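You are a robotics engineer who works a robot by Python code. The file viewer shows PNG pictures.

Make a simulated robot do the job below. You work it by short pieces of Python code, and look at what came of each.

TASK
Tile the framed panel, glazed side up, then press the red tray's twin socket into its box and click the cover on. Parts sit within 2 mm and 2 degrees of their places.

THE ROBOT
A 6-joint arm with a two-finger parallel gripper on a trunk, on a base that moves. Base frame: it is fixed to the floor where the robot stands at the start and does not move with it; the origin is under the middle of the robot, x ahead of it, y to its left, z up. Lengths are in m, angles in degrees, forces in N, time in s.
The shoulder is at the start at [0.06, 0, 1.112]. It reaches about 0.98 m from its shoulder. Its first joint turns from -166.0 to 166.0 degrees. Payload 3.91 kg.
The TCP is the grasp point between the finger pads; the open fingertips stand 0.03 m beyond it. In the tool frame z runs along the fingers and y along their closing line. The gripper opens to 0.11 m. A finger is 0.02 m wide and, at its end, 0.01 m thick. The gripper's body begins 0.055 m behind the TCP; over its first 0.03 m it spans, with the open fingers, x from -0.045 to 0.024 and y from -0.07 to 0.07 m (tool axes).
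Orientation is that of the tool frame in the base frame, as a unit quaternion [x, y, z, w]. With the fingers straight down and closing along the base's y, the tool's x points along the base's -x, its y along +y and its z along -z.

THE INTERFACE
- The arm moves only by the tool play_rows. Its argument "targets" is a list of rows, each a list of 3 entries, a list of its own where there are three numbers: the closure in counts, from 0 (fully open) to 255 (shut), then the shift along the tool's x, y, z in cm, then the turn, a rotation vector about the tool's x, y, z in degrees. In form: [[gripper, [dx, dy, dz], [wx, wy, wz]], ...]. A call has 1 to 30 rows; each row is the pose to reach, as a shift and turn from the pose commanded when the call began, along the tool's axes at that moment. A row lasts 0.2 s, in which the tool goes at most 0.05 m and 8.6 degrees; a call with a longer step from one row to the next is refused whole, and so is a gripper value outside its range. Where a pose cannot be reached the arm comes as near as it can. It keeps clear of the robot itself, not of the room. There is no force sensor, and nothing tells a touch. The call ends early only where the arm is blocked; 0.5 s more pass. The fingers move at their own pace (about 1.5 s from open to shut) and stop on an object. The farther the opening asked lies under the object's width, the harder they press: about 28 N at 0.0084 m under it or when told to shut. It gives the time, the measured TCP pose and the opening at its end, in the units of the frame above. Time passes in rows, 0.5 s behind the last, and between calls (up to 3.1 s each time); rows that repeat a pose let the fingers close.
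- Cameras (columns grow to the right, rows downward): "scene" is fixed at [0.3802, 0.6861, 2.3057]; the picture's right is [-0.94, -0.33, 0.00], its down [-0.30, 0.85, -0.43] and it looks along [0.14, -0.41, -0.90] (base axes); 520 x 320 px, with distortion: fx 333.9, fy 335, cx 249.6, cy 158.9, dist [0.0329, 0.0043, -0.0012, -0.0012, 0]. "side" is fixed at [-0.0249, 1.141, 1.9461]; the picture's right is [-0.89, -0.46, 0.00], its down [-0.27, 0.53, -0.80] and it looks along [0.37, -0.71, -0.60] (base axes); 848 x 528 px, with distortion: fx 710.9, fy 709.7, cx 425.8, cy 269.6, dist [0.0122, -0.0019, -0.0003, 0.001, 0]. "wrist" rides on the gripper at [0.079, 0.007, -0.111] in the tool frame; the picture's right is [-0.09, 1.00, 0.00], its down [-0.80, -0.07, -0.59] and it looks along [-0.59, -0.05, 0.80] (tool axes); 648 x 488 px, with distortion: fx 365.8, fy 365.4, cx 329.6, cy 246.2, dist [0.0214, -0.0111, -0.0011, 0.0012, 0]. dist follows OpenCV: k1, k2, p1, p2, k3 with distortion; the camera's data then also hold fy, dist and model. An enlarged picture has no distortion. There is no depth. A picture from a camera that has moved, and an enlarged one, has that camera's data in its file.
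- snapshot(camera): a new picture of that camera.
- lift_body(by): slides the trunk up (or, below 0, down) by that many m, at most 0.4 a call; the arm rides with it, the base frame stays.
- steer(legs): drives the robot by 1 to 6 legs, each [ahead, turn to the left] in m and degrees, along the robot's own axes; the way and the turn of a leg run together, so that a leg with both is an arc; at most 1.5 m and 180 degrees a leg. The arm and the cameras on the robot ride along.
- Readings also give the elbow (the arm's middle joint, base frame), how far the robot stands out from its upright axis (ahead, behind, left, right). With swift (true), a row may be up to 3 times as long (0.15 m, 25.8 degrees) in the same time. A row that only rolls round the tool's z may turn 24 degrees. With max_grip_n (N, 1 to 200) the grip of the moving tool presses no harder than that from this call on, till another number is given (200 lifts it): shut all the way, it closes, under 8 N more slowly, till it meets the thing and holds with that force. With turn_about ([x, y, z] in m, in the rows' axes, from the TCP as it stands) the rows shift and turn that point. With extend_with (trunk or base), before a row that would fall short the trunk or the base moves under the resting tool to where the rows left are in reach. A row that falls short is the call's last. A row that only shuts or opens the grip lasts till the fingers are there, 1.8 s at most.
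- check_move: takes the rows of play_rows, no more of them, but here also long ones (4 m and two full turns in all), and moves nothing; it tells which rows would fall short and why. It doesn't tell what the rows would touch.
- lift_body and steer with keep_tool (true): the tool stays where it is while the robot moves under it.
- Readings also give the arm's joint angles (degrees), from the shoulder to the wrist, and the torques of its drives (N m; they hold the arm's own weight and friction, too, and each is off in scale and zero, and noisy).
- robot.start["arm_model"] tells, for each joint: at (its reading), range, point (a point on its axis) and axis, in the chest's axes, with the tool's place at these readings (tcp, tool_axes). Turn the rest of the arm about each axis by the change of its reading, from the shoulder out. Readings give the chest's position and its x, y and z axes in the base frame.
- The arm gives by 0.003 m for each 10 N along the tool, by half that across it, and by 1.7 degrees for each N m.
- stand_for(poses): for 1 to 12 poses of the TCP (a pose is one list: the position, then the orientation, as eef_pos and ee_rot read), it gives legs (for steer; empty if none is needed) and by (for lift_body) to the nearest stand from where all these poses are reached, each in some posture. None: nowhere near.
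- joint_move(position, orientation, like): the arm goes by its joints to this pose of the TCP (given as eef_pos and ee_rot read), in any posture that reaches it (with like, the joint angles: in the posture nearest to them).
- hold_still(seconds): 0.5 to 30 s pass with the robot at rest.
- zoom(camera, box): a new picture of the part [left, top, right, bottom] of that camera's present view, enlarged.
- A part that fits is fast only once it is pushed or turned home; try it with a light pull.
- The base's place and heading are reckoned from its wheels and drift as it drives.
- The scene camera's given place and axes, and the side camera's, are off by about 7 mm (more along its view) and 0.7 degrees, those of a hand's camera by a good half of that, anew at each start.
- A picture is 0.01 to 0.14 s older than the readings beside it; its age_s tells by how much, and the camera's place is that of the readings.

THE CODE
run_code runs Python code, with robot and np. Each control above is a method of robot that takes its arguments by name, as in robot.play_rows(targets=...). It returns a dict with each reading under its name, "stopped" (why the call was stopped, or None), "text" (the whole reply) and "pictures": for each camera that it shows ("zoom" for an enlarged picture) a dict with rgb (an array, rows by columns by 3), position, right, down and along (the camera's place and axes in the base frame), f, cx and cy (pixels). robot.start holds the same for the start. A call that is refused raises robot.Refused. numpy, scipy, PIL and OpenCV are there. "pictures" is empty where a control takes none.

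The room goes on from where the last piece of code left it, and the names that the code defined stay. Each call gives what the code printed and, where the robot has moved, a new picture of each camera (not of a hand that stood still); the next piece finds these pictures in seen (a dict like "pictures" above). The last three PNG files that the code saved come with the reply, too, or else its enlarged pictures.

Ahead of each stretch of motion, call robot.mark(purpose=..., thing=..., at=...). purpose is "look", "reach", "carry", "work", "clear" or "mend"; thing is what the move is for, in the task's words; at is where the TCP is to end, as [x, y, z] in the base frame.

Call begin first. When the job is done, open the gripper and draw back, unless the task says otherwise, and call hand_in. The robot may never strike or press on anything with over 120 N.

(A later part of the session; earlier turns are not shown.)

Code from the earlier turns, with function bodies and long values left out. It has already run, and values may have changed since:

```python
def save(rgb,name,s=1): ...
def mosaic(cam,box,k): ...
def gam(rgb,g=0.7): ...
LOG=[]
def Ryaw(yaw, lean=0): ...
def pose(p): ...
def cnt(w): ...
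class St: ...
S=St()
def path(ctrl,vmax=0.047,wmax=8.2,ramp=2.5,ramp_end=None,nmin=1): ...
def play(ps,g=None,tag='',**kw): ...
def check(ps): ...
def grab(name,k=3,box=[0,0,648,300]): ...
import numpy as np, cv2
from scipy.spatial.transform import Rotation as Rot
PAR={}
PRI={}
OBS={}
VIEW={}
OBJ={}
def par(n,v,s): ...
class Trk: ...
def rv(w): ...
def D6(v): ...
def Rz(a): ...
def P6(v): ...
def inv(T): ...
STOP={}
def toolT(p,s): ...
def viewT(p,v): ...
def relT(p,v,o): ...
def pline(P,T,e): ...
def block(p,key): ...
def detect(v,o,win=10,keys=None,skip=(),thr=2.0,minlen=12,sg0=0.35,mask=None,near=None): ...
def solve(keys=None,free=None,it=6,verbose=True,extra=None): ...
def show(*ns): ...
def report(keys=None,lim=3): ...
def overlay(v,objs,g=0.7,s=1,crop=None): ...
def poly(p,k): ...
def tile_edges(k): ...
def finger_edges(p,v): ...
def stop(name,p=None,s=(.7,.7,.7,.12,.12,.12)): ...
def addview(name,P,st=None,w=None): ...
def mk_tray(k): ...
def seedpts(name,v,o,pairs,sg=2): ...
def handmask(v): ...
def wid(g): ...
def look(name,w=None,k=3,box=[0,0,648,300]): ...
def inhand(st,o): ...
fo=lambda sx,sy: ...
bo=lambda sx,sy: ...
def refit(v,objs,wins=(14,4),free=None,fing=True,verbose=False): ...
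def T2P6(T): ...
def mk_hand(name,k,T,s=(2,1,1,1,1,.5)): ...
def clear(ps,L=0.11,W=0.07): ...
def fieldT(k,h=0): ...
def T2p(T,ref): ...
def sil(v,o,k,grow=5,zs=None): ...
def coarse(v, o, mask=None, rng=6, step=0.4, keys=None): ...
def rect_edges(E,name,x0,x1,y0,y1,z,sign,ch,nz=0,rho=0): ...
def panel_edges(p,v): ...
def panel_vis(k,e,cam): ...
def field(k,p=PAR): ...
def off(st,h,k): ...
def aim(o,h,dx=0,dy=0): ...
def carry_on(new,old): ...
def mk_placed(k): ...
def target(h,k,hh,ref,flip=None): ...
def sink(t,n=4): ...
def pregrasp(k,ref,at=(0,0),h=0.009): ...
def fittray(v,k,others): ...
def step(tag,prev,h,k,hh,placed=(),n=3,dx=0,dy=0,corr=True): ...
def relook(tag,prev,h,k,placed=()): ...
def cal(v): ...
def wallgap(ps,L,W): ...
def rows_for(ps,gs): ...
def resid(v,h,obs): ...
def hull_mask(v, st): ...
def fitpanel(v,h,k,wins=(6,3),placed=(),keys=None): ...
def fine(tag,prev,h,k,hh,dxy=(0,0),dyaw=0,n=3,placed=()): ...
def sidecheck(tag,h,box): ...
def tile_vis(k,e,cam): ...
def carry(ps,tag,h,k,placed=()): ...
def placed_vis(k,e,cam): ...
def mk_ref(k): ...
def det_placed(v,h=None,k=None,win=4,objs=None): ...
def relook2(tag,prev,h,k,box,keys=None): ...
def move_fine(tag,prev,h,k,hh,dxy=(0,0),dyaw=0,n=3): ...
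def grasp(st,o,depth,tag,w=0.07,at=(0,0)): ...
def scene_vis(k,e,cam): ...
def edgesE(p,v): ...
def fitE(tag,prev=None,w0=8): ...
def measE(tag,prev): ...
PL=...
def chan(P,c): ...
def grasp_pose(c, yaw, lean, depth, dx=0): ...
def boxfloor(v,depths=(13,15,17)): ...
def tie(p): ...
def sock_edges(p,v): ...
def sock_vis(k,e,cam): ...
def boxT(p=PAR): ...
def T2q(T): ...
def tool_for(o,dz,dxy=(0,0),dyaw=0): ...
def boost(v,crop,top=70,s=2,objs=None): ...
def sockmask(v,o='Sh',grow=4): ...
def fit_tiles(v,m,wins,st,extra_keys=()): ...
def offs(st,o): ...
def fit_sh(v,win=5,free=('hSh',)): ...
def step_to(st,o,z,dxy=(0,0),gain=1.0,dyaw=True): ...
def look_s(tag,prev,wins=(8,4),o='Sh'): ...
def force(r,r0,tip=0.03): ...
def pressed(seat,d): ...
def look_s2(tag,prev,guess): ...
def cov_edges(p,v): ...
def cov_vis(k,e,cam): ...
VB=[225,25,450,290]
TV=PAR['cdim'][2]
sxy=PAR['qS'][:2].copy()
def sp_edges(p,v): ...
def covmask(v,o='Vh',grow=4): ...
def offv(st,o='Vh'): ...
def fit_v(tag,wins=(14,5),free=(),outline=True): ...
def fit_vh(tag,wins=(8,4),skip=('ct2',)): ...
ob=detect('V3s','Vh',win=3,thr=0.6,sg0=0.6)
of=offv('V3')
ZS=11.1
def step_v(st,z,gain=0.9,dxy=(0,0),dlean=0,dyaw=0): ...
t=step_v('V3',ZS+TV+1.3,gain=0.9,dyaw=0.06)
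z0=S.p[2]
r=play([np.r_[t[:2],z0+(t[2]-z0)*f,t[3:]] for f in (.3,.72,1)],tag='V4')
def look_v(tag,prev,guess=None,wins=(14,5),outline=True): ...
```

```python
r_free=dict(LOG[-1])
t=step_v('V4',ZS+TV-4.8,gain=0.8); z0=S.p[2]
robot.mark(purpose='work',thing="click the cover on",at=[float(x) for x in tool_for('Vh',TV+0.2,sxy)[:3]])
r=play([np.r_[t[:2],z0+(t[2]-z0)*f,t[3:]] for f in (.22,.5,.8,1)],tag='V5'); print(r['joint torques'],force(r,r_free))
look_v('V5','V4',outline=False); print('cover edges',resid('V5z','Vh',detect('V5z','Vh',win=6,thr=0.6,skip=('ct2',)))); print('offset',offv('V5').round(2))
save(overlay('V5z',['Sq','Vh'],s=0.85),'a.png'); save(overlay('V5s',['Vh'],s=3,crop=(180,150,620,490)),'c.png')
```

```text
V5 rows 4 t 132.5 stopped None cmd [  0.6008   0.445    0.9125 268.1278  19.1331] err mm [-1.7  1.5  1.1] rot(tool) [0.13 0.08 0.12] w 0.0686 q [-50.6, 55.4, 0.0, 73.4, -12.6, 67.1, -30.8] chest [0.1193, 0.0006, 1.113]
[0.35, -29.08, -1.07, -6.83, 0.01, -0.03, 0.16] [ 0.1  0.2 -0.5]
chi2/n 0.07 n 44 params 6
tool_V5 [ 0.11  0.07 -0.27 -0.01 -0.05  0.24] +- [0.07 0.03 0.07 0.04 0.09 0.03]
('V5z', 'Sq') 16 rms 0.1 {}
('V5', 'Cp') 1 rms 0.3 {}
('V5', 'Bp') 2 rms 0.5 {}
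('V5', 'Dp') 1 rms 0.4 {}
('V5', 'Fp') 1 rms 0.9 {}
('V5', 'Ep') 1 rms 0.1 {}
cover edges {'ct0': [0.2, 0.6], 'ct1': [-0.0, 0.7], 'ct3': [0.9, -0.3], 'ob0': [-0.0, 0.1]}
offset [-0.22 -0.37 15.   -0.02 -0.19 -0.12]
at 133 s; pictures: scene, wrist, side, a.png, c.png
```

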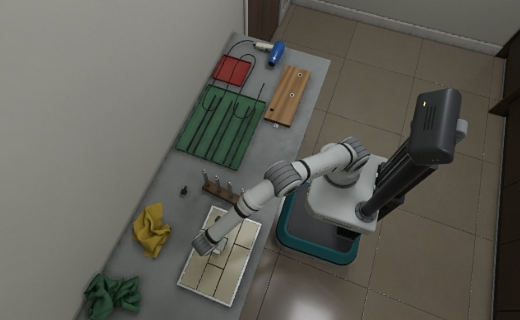

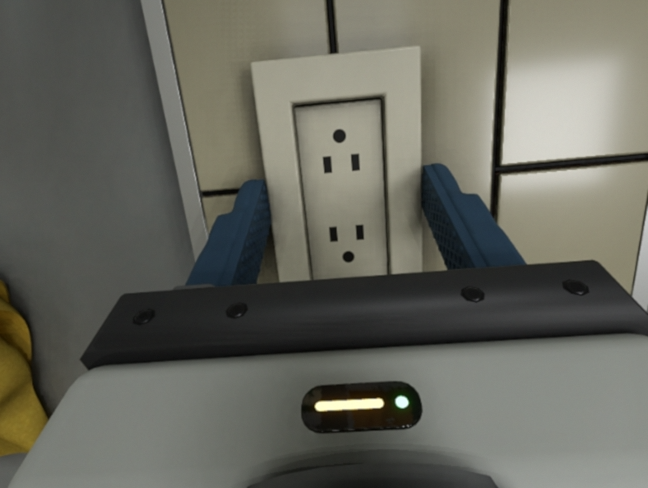

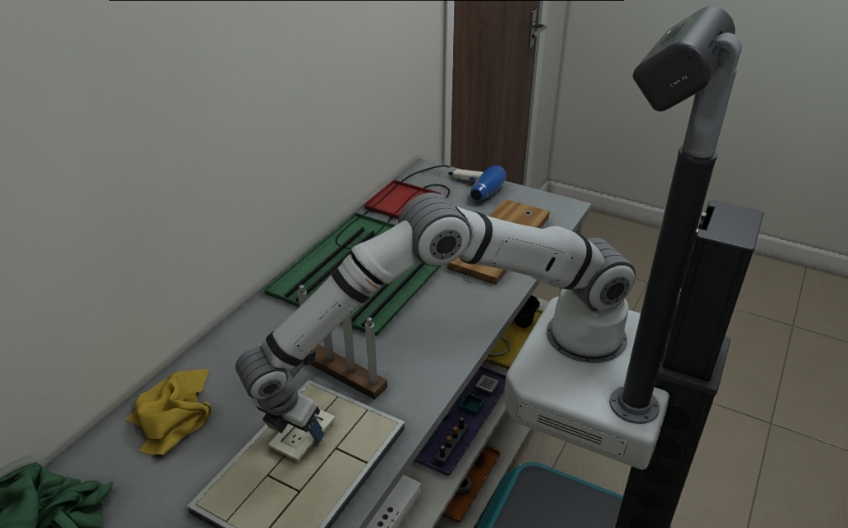

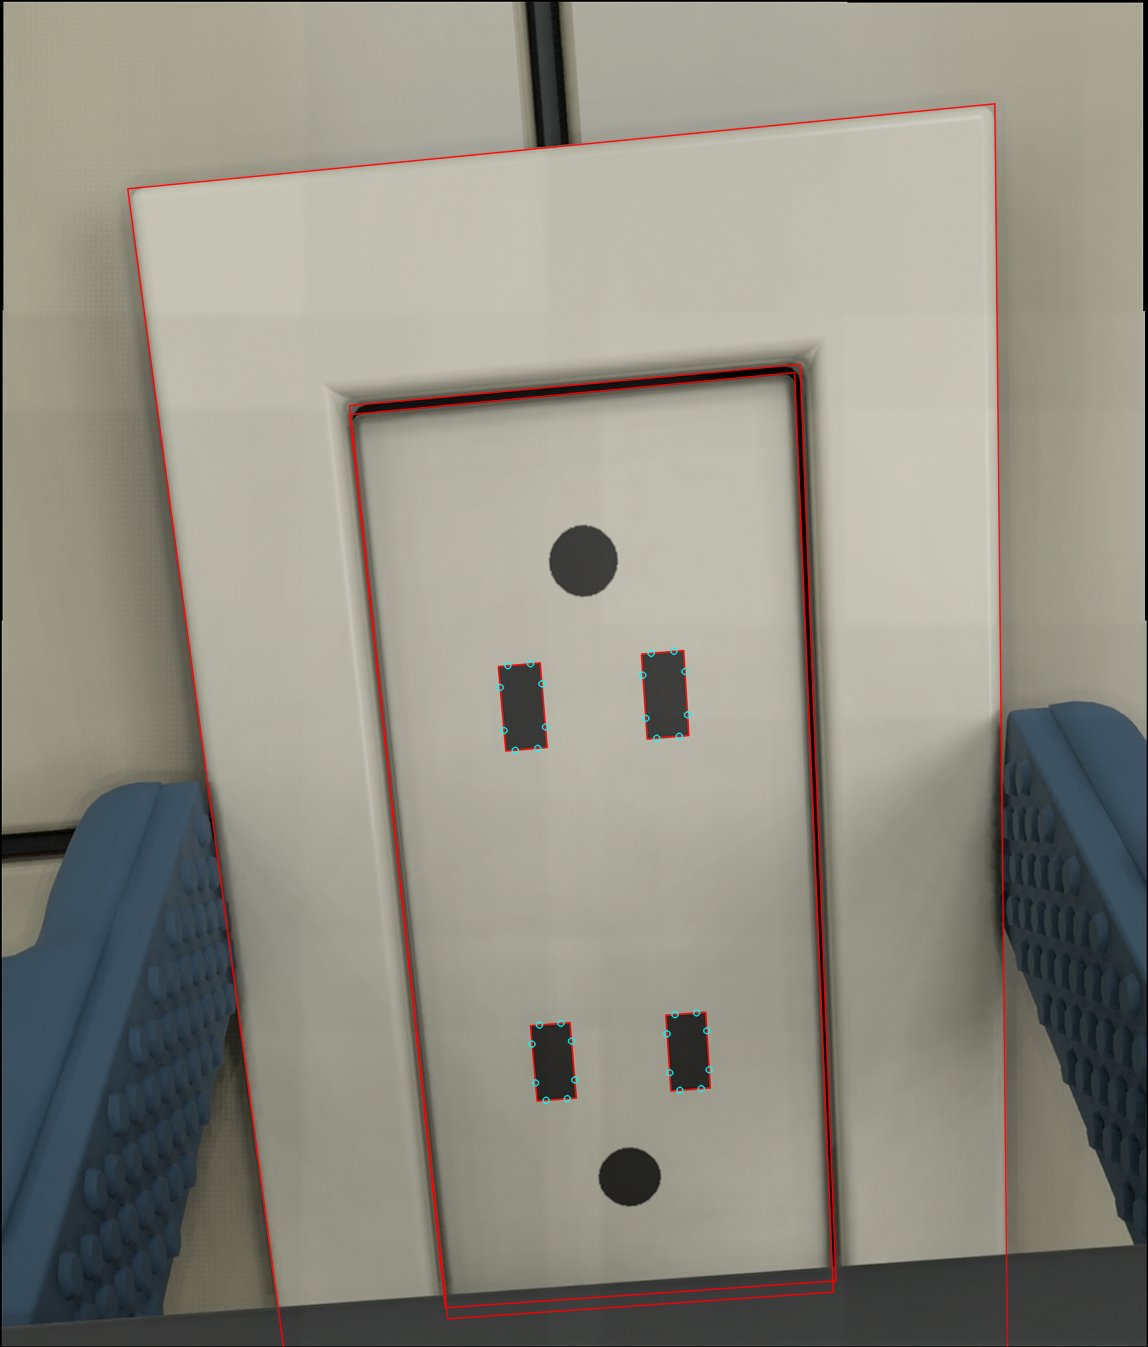

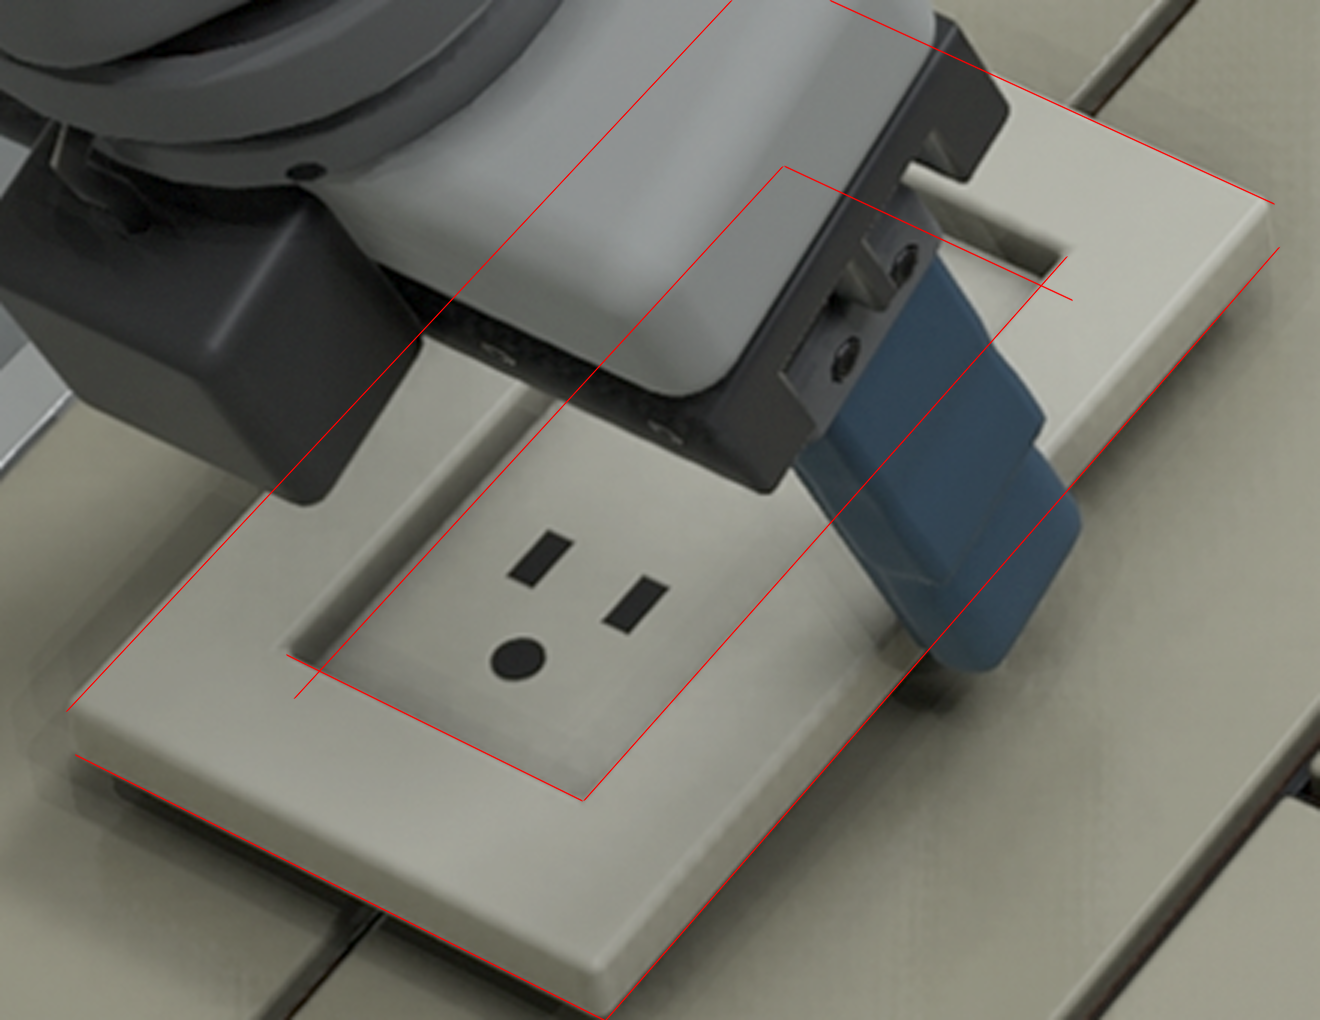

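```python
seatV=step_v('V5',TV+0.25,gain=0.9); p0=S.p.copy()
def prv(d): return seatV+np.r_[np.array([0.0,0,-d])*1e-3,0,0]
r=play([p0+(seatV-p0)*f for f in (.35,.75,1)]+[prv(d) for d in (2.5,5.5,8.5,10.5)],tag='V6'); print(r['joint torques'],force(r,r_free))
look_v('V6','V5',guess=[0,0,-6.5],wins=(18,8,5),outline=False); print('cover edges',resid('V6z','Vh',detect('V6z','Vh',win=6,thr=0.6,keys=('ct0','ct1','ct3')))); print('offset',offv('V6').round(2))
save(overlay('V6z',['Sq','Vh'],s=0.85),'a.png'); save(overlay('V6s',['Vh'],s=3,crop=(180,170,620,510)),'c.png'); save(gam(VIEW['V6s']['rgb'][170:510,180:620],0.7),'b.png',3)
```

```text
V6 rows 7 t 134.1 stopped None cmd [  0.601    0.4453   0.8954 268.1278  19.1331] err mm [-1.4  1.1 10.3] rot(tool) [-0.21  0.09  0.23] w 0.0686 q [-50.5, 56.5, 0.0, 72.4, -12.4, 67.2, -31.0] chest [0.1193, -0.0005, 1.113]
[-0.01, -13.62, -1.16, -3.06, 0.84, -2.42, 0.08] [  2.4   3.2 -25.8]
chi2/n 0.04 n 44 params 6
tool_V6 [  3.68  -0.11 -10.86  -0.27  -0.05   0.12] +- [0.06 0.02 0.06 0.04 0.09 0.03]
('V6z', 'Sq') 16 rms 0.1 {}
('V6', 'Cp') 1 rms 0.3 {}
('V6', 'Bp') 2 rms 0.3 {}
('V6', 'Dp') 1 rms 0.2 {}
('V6', 'Fp') 1 rms 0.7 {}
('V6', 'Ep') 1 rms 0.1 {}
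cover edges {'ct0': [0.6, 0.7], 'ct1': [-0.0, 0.7], 'ct3': [1.0, -0.1]}
offset [ 0.01  0.07  9.16 -0.02  0.1  -0.1 ]
at 134 s; pictures: scene, wrist, side, a.png, c.png, b.png
```

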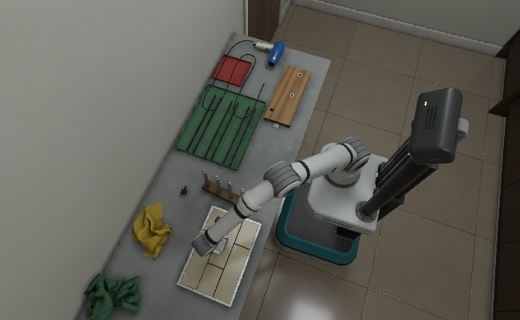

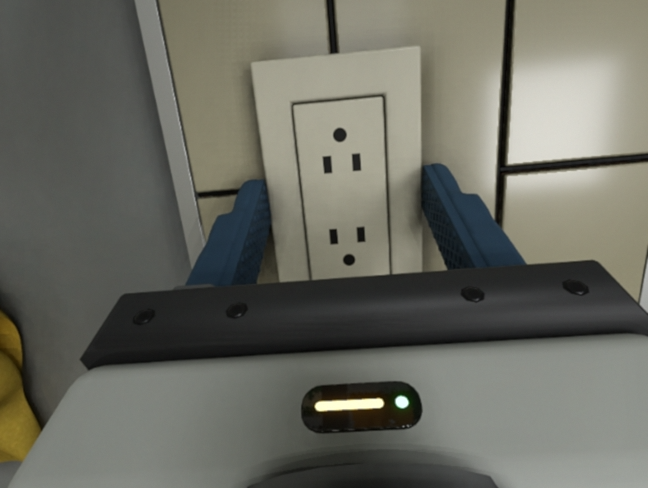

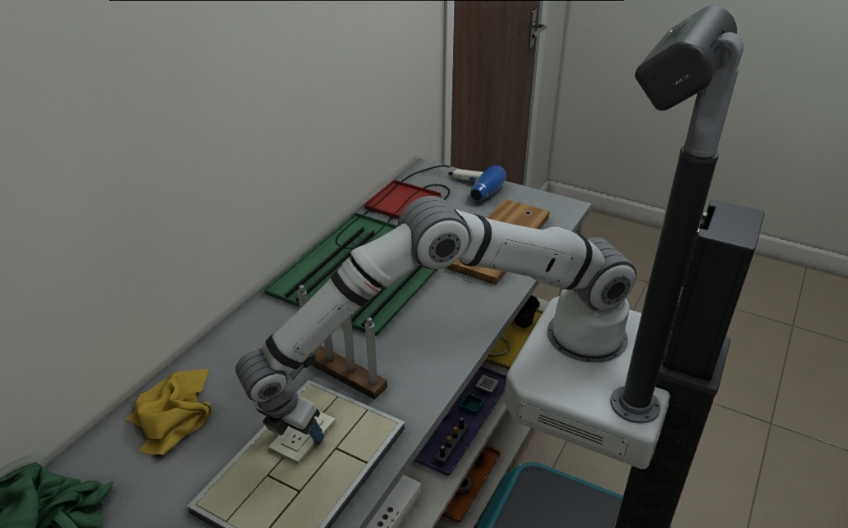

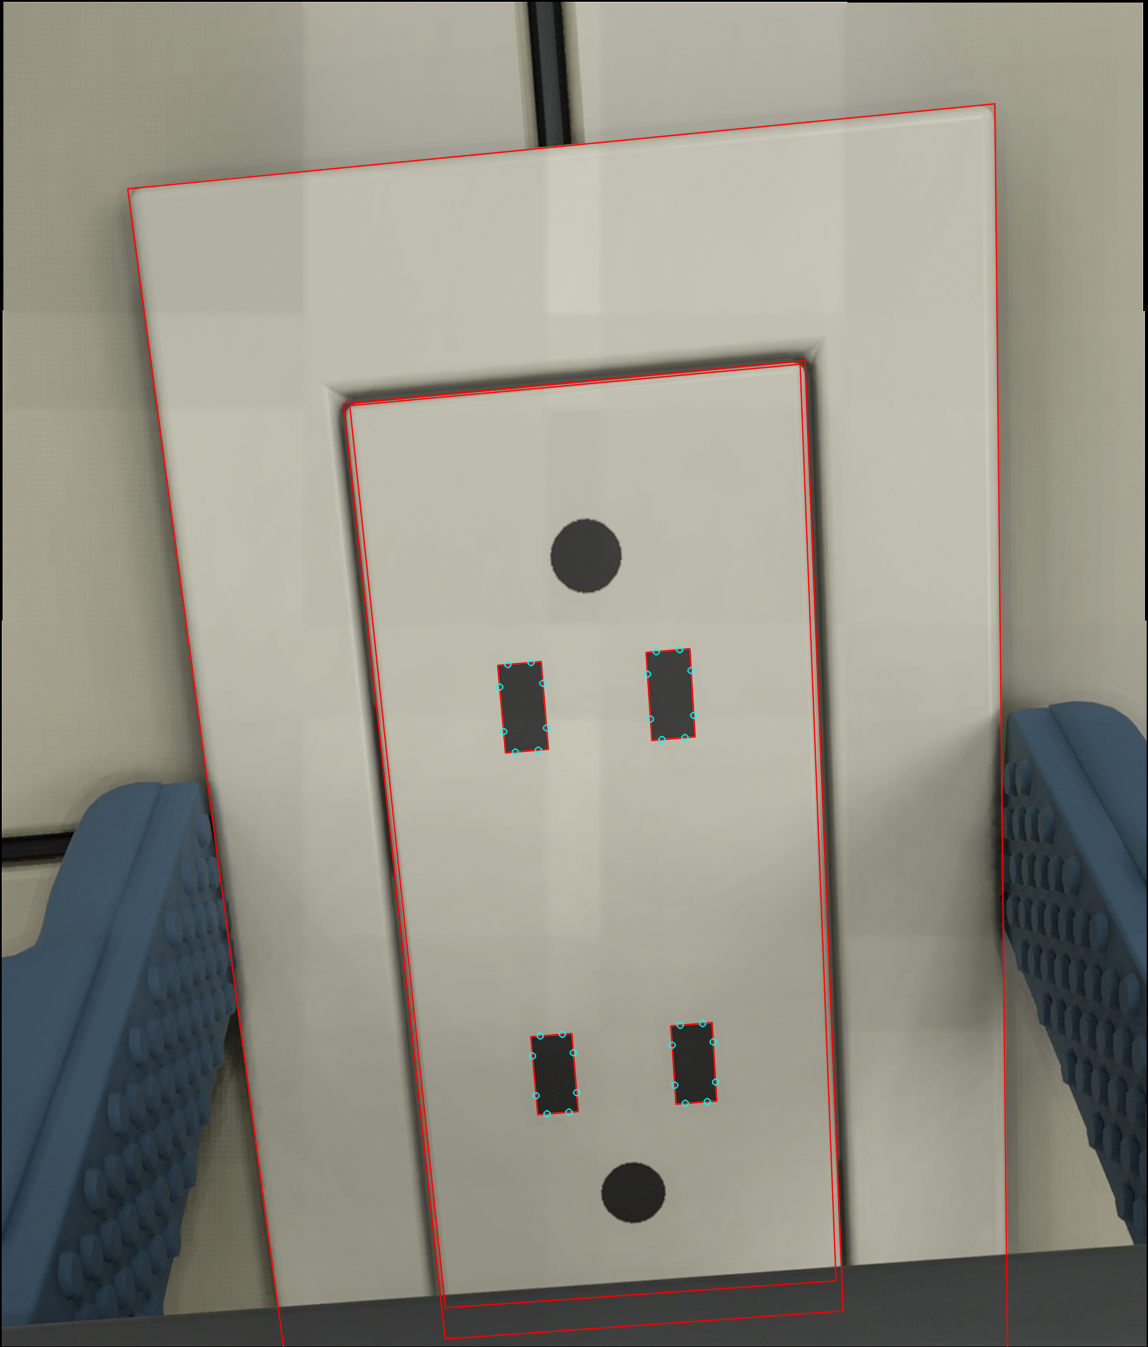

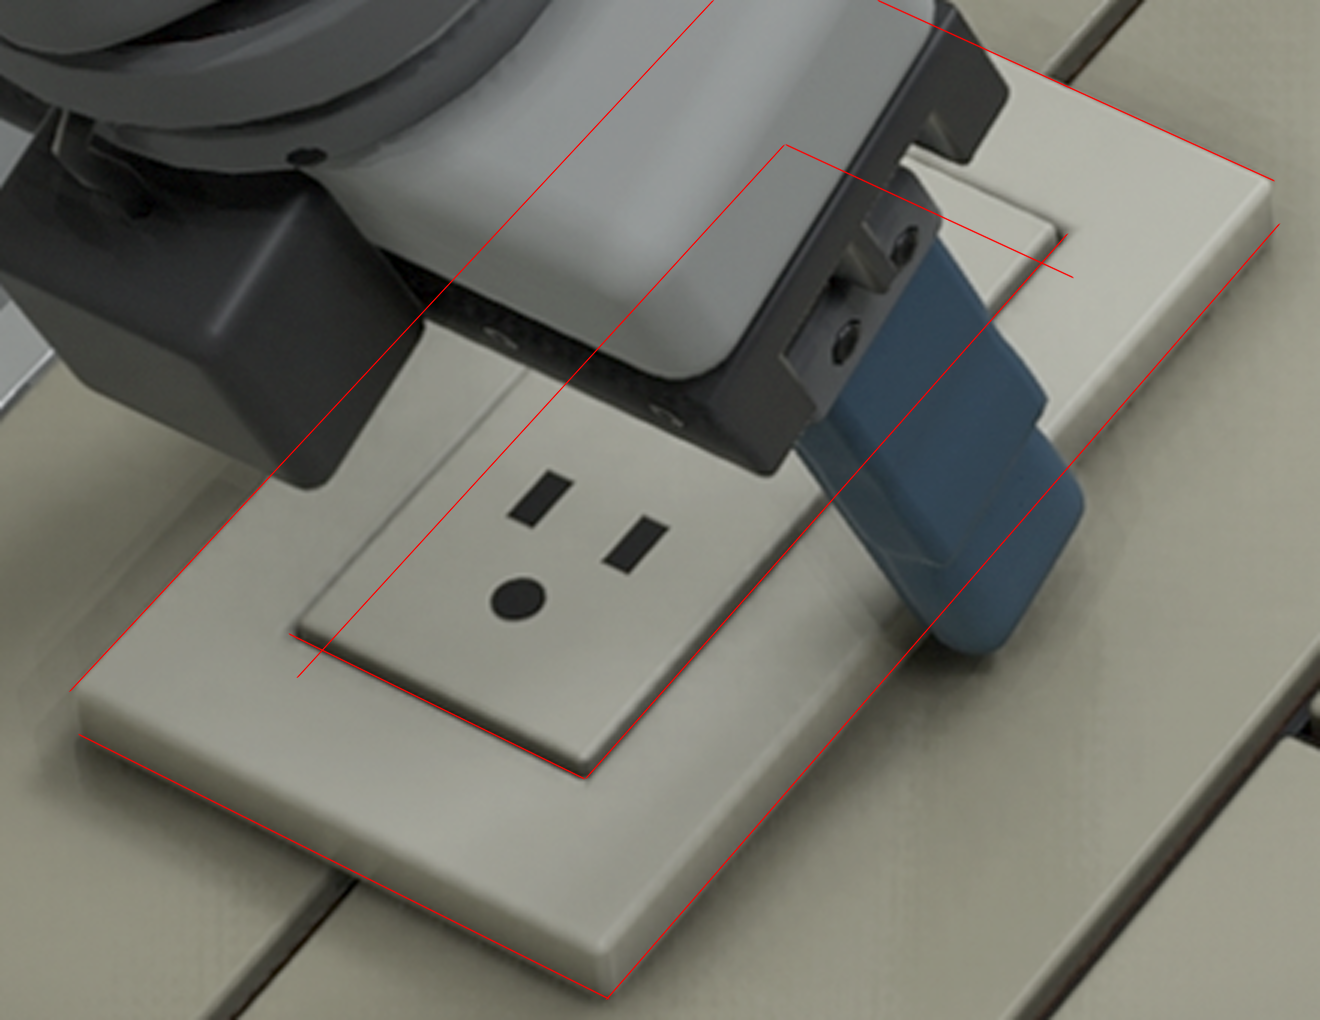

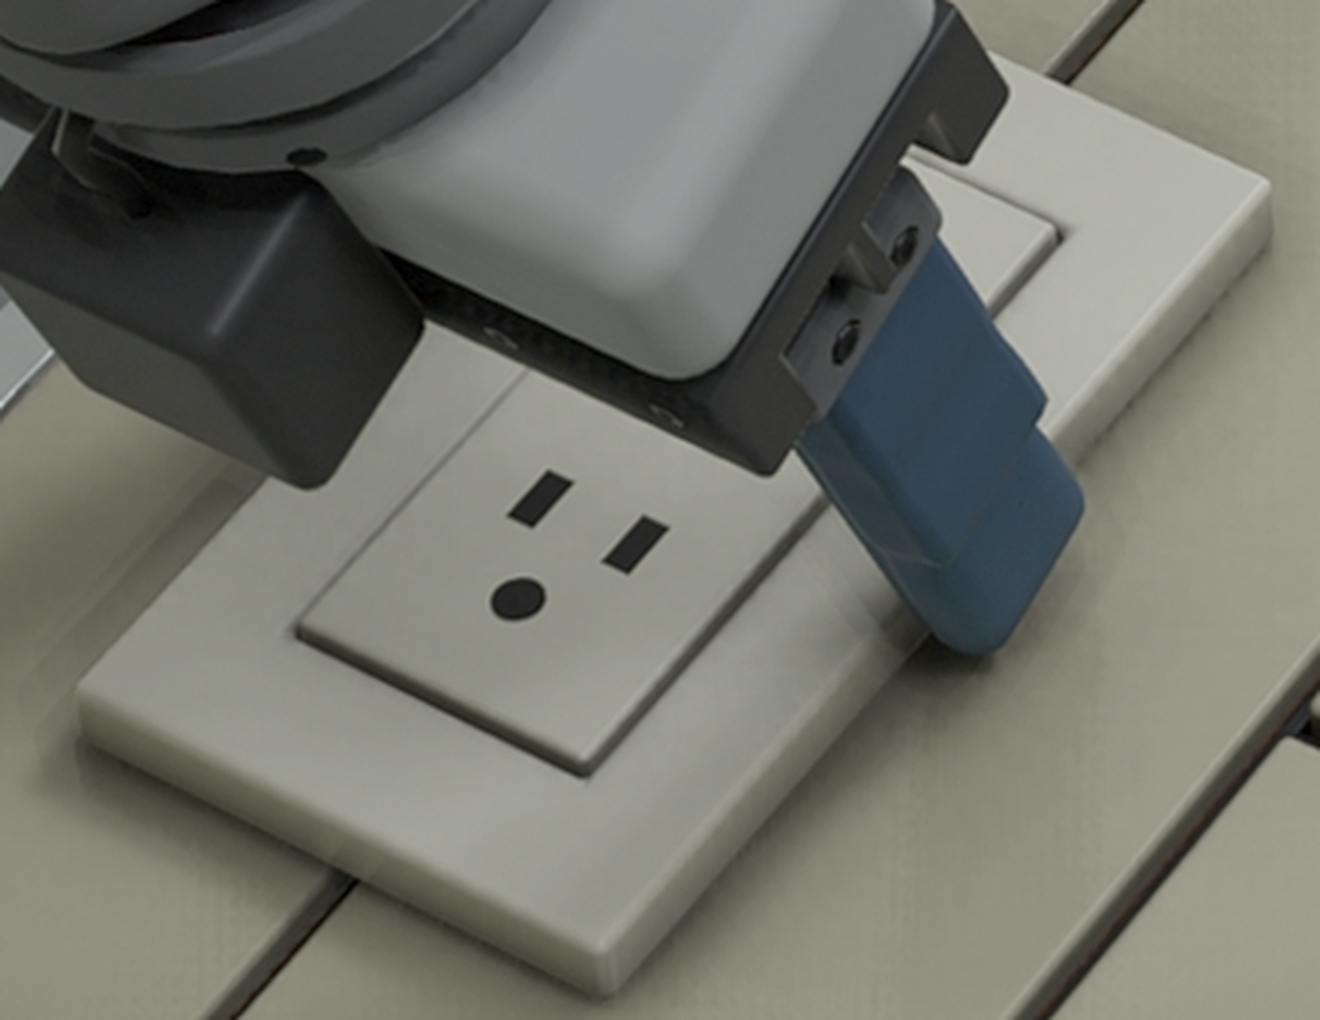

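```python
robot.mark(purpose='work',thing="light pull on the cover",at=[float(x) for x in prv(-3.3)[:3]])
r=play([prv(d) for d in (5.5,0.5,-2,-3.3)],tag='V7'); print(r['joint torques'],force(r,r_free))
look_v('V7','V6',guess=[0,0,0.7],wins=(18,8,5),outline=False); print('cover edges',resid('V7z','Vh',detect('V7z','Vh',win=6,thr=0.6,keys=('ct0','ct1','ct3')))); print('offset',offv('V7').round(2))
print('hand actual - commanded, mm',((toolT(PAR,'V7')[:3,3]-STOP['V7'][:3,3])*1e3).round(2))
save(gam(VIEW['V7s']['rgb'][170:510,180:620],0.7),'b.png',3)
```

```text
V7 rows 4 t 135.0 stopped None cmd [  0.601    0.4453   0.9092 268.1278  19.1331] err mm [-1.4  1.1 -3.4] rot(tool) [-0.21  0.09  0.23] w 0.0686 q [-50.5, 56.0, 0.0, 73.1, -12.4, 67.0, -31.0] chest [0.1197, 0.0006, 1.1126]
[0.73, -31.39, -1.29, -7.74, -0.13, 0.25, 0.09] [ 0.2 -0.   3.2]
chi2/n 0.04 n 44 params 6
tool_V7 [-0.83 -0.12  2.16 -0.29 -0.05  0.12] +- [0.06 0.02 0.06 0.04 0.09 0.03]
('V7z', 'Sq') 16 rms 0.1 {}
('V7', 'Cp') 1 rms 0.3 {}
('V7', 'Bp') 2 rms 0.4 {}
('V7', 'Dp') 1 rms 0.2 {}
('V7', 'Fp') 1 rms 0.8 {}
('V7', 'Ep') 1 rms 0.1 {}
cover edges {'ct0': [0.6, 0.7], 'ct1': [0.0, 0.8], 'ct3': [0.9, -0.2]}
offset [ 0.01  0.06  9.18 -0.01  0.11 -0.1 ]
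hand actual - commanded, mm [ 0.12  0.07 -2.31]
at 135 s; pictures: scene, wrist, side, b.png
```

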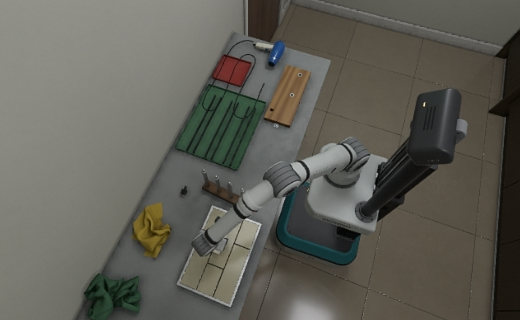

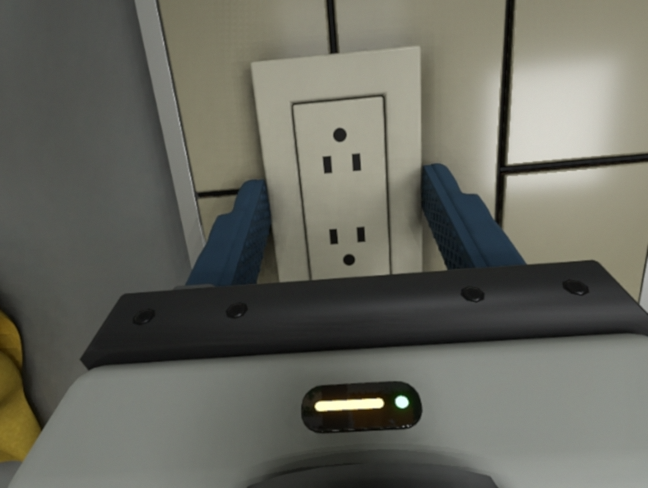

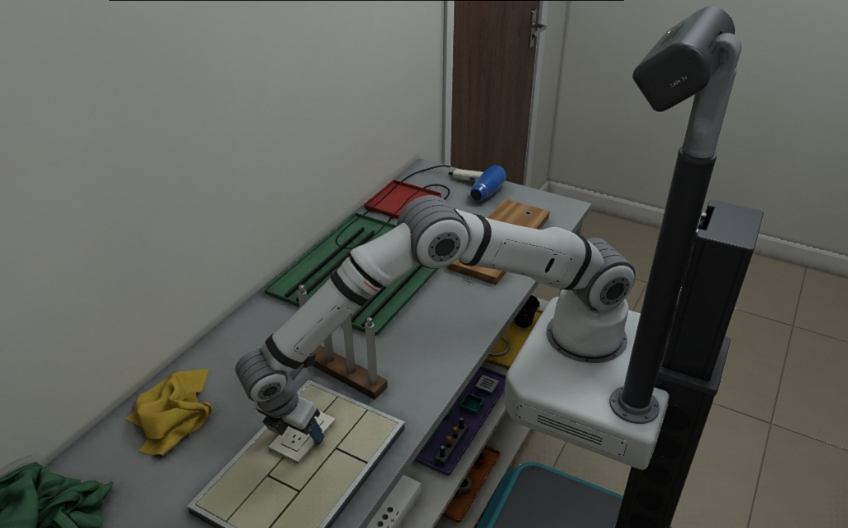

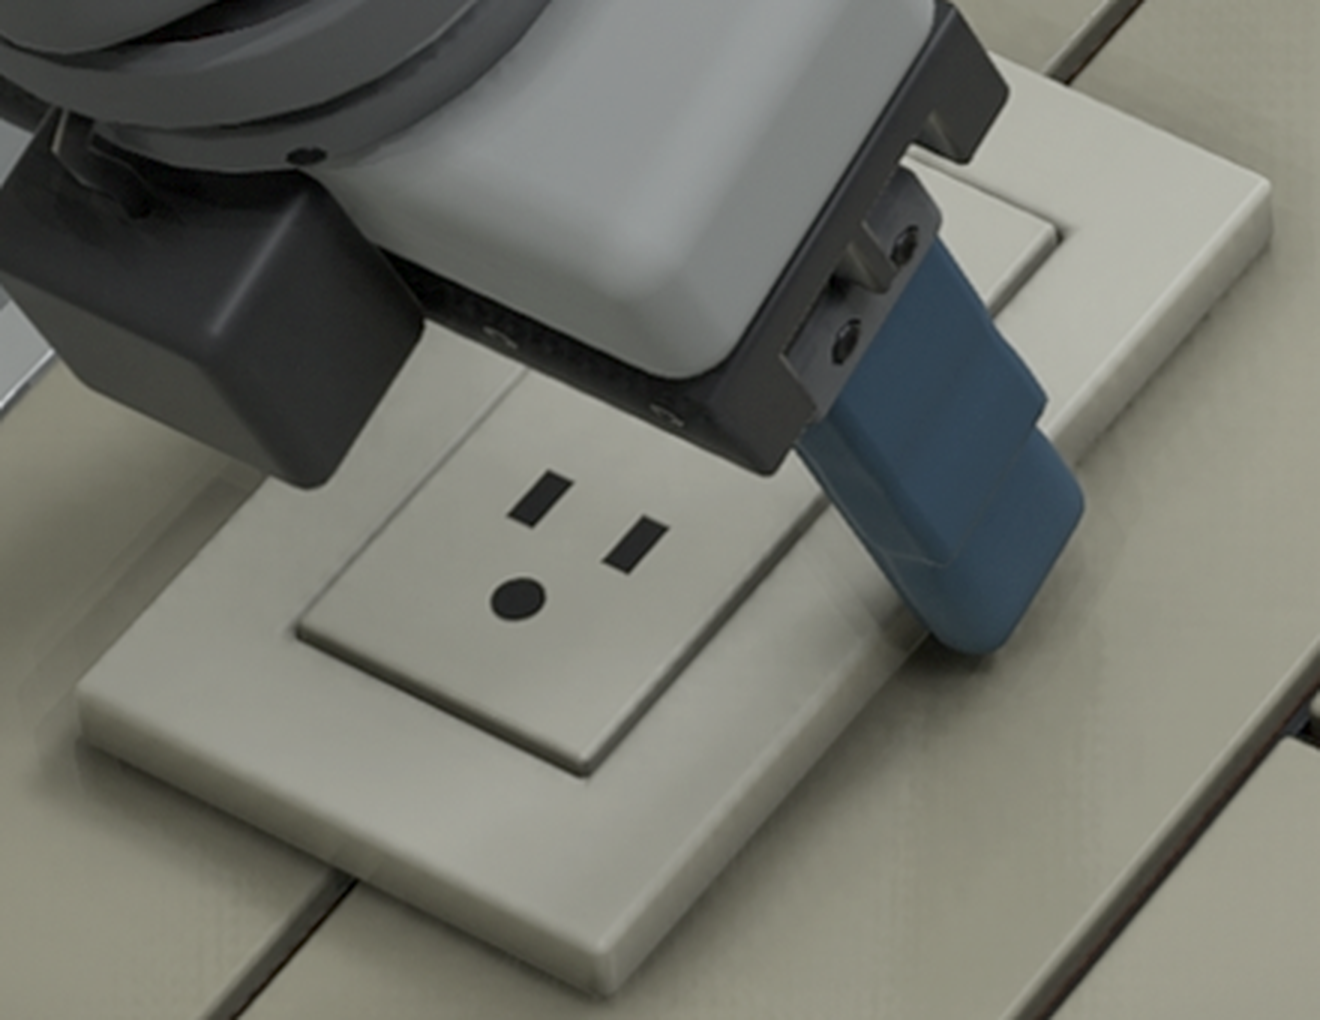

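```python
robot.mark(purpose='work',thing="light pull on the cover",at=[float(x) for x in prv(-4.8)[:3]])
r=play([prv(-4.8)],tag='V8'); print(r['joint torques'],force(r,r_free))
look_v('V8','V7',guess=[0,0,0.3],wins=(14,5),outline=False); print('cover edges',resid('V8z','Vh',detect('V8z','Vh',win=6,thr=0.6,keys=('ct0','ct1','ct3')))); print('offset',offv('V8').round(2))
print('hand actual - commanded, mm',((toolT(PAR,'V8')[:3,3]-STOP['V8'][:3,3])*1e3).round(2))
save(gam(VIEW['V8s']['rgb'][170:510,180:620],0.7),'b.png',3)
```

```text
V8 rows 1 t 135.4 stopped None cmd [  0.601    0.4453   0.9107 268.1278  19.1331] err mm [-1.3  1.1 -4.9] rot(tool) [-0.29  0.17  0.22] w 0.0686 q [-50.5, 55.9, 0.0, 73.2, -12.4, 66.9, -30.9] chest [0.12, 0.0009, 1.1127]
[1.14, -35.37, -1.55, -9.01, -0.42, 0.69, 0.14] [ 0.4 -0.5  9.5]
chi2/n 0.05 n 44 params 6
tool_V8 [-1.31 -0.12  3.56 -0.29 -0.06  0.12] +- [0.06 0.02 0.06 0.04 0.09 0.03]
('V8z', 'Sq') 16 rms 0.1 {}
('V8', 'Cp') 1 rms 0.3 {}
('V8', 'Bp') 2 rms 0.4 {}
('V8', 'Dp') 1 rms 0.2 {}
('V8', 'Fp') 1 rms 0.9 {}
('V8', 'Ep') 1 rms 0.1 {}
cover edges {'ct0': [0.6, 0.7], 'ct1': [-0.0, 0.7], 'ct3': [1.0, -0.2]}
offset [ 0.01  0.06  9.2  -0.    0.11 -0.11]
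hand actual - commanded, mm [ 0.12  0.07 -3.8 ]
at 135 s; pictures: scene, wrist, side, b.png
```

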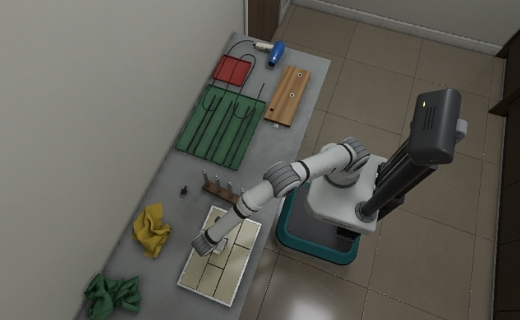

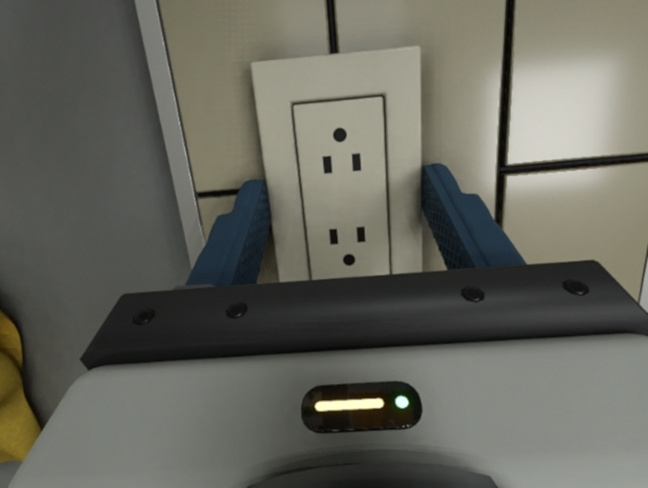

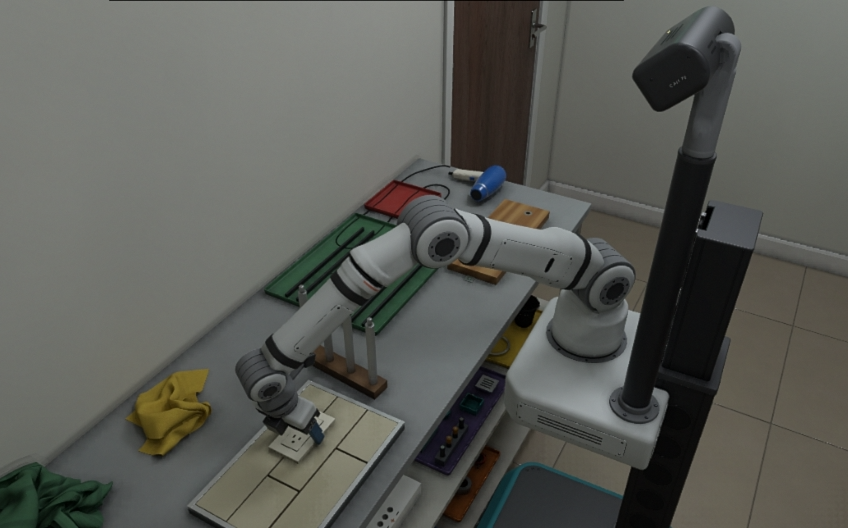

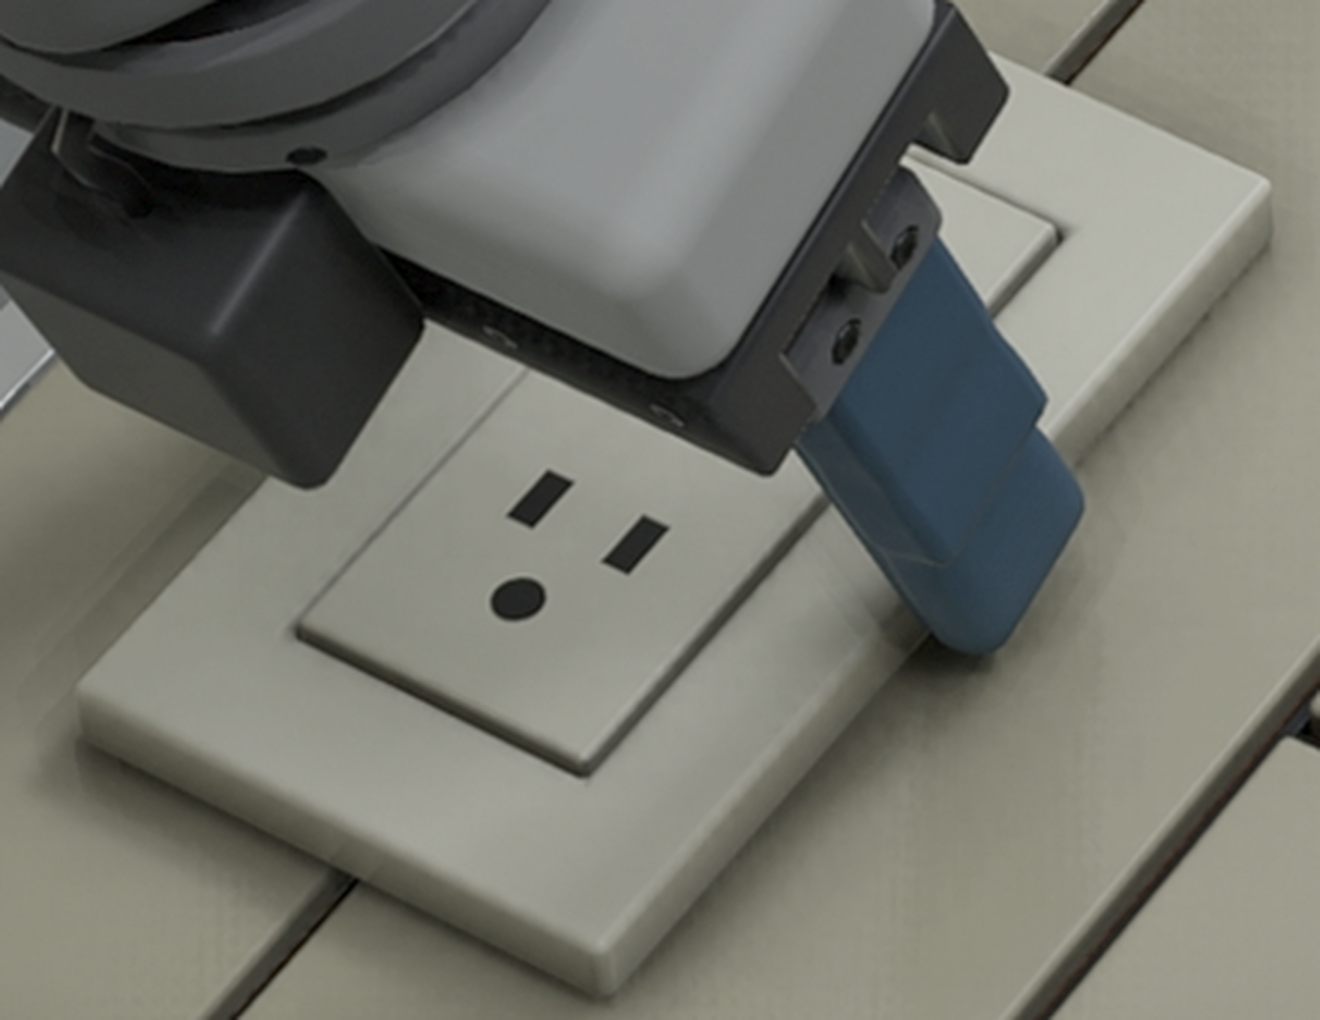

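```python
p0=S.p.copy(); end=np.array([0.575,0.52,1.19,p0[3],p0[4]])
robot.mark(purpose='clear',thing="the cover",at=[float(x) for x in end[:3]])
up=path([p0+[0,0.004,0.05,0,0],p0+[-0.005,0.03,0.15,0,0],end],vmax=0.047); ps=np.vstack([p0,up]); print(len(ps),clear(ps,0.02,0.11))
c=check(ps); print(c)
if 'every row' in c: r=play(ps,g=[cnt(0.082)]+[0]*len(up),tag='END'); print(r['joint torques'])
addview('S_end',mosaic('side',[185,372,410,528],6)); addview('C_end',mosaic('scene',[172,200,268,310],6)); look('END')
save(gam(VIEW['S_end']['rgb'],0.7),'a.png'); save(gam(VIEW['END']['rgb'][:,500:1500],0.8),'b.png',1.3); save(gam(VIEW['C_end']['rgb'],0.8),'c.png',1.6)
```

```text
10 (0.109, array([  0.601,   0.445,   0.911, 268.128,  19.133]))
every row is in reach
END rows 10 t 138.2 stopped None cmd [  0.575    0.52     1.19   268.1278  19.1331] err mm [-3.2  1.2 -0.7] rot(tool) [-0.12 -0.01  0.16] w 0.1099 q [-56.1, 52.6, 0.0, 34.3, -10.5, 109.3, -34.0] chest [0.1194, 0.0004, 1.1129]
[0.55, -28.78, -1.03, -7.88, -0.01, 0.11, 0.01]
at 138 s; pictures: scene, wrist, side, a.png, b.png, c.png
```

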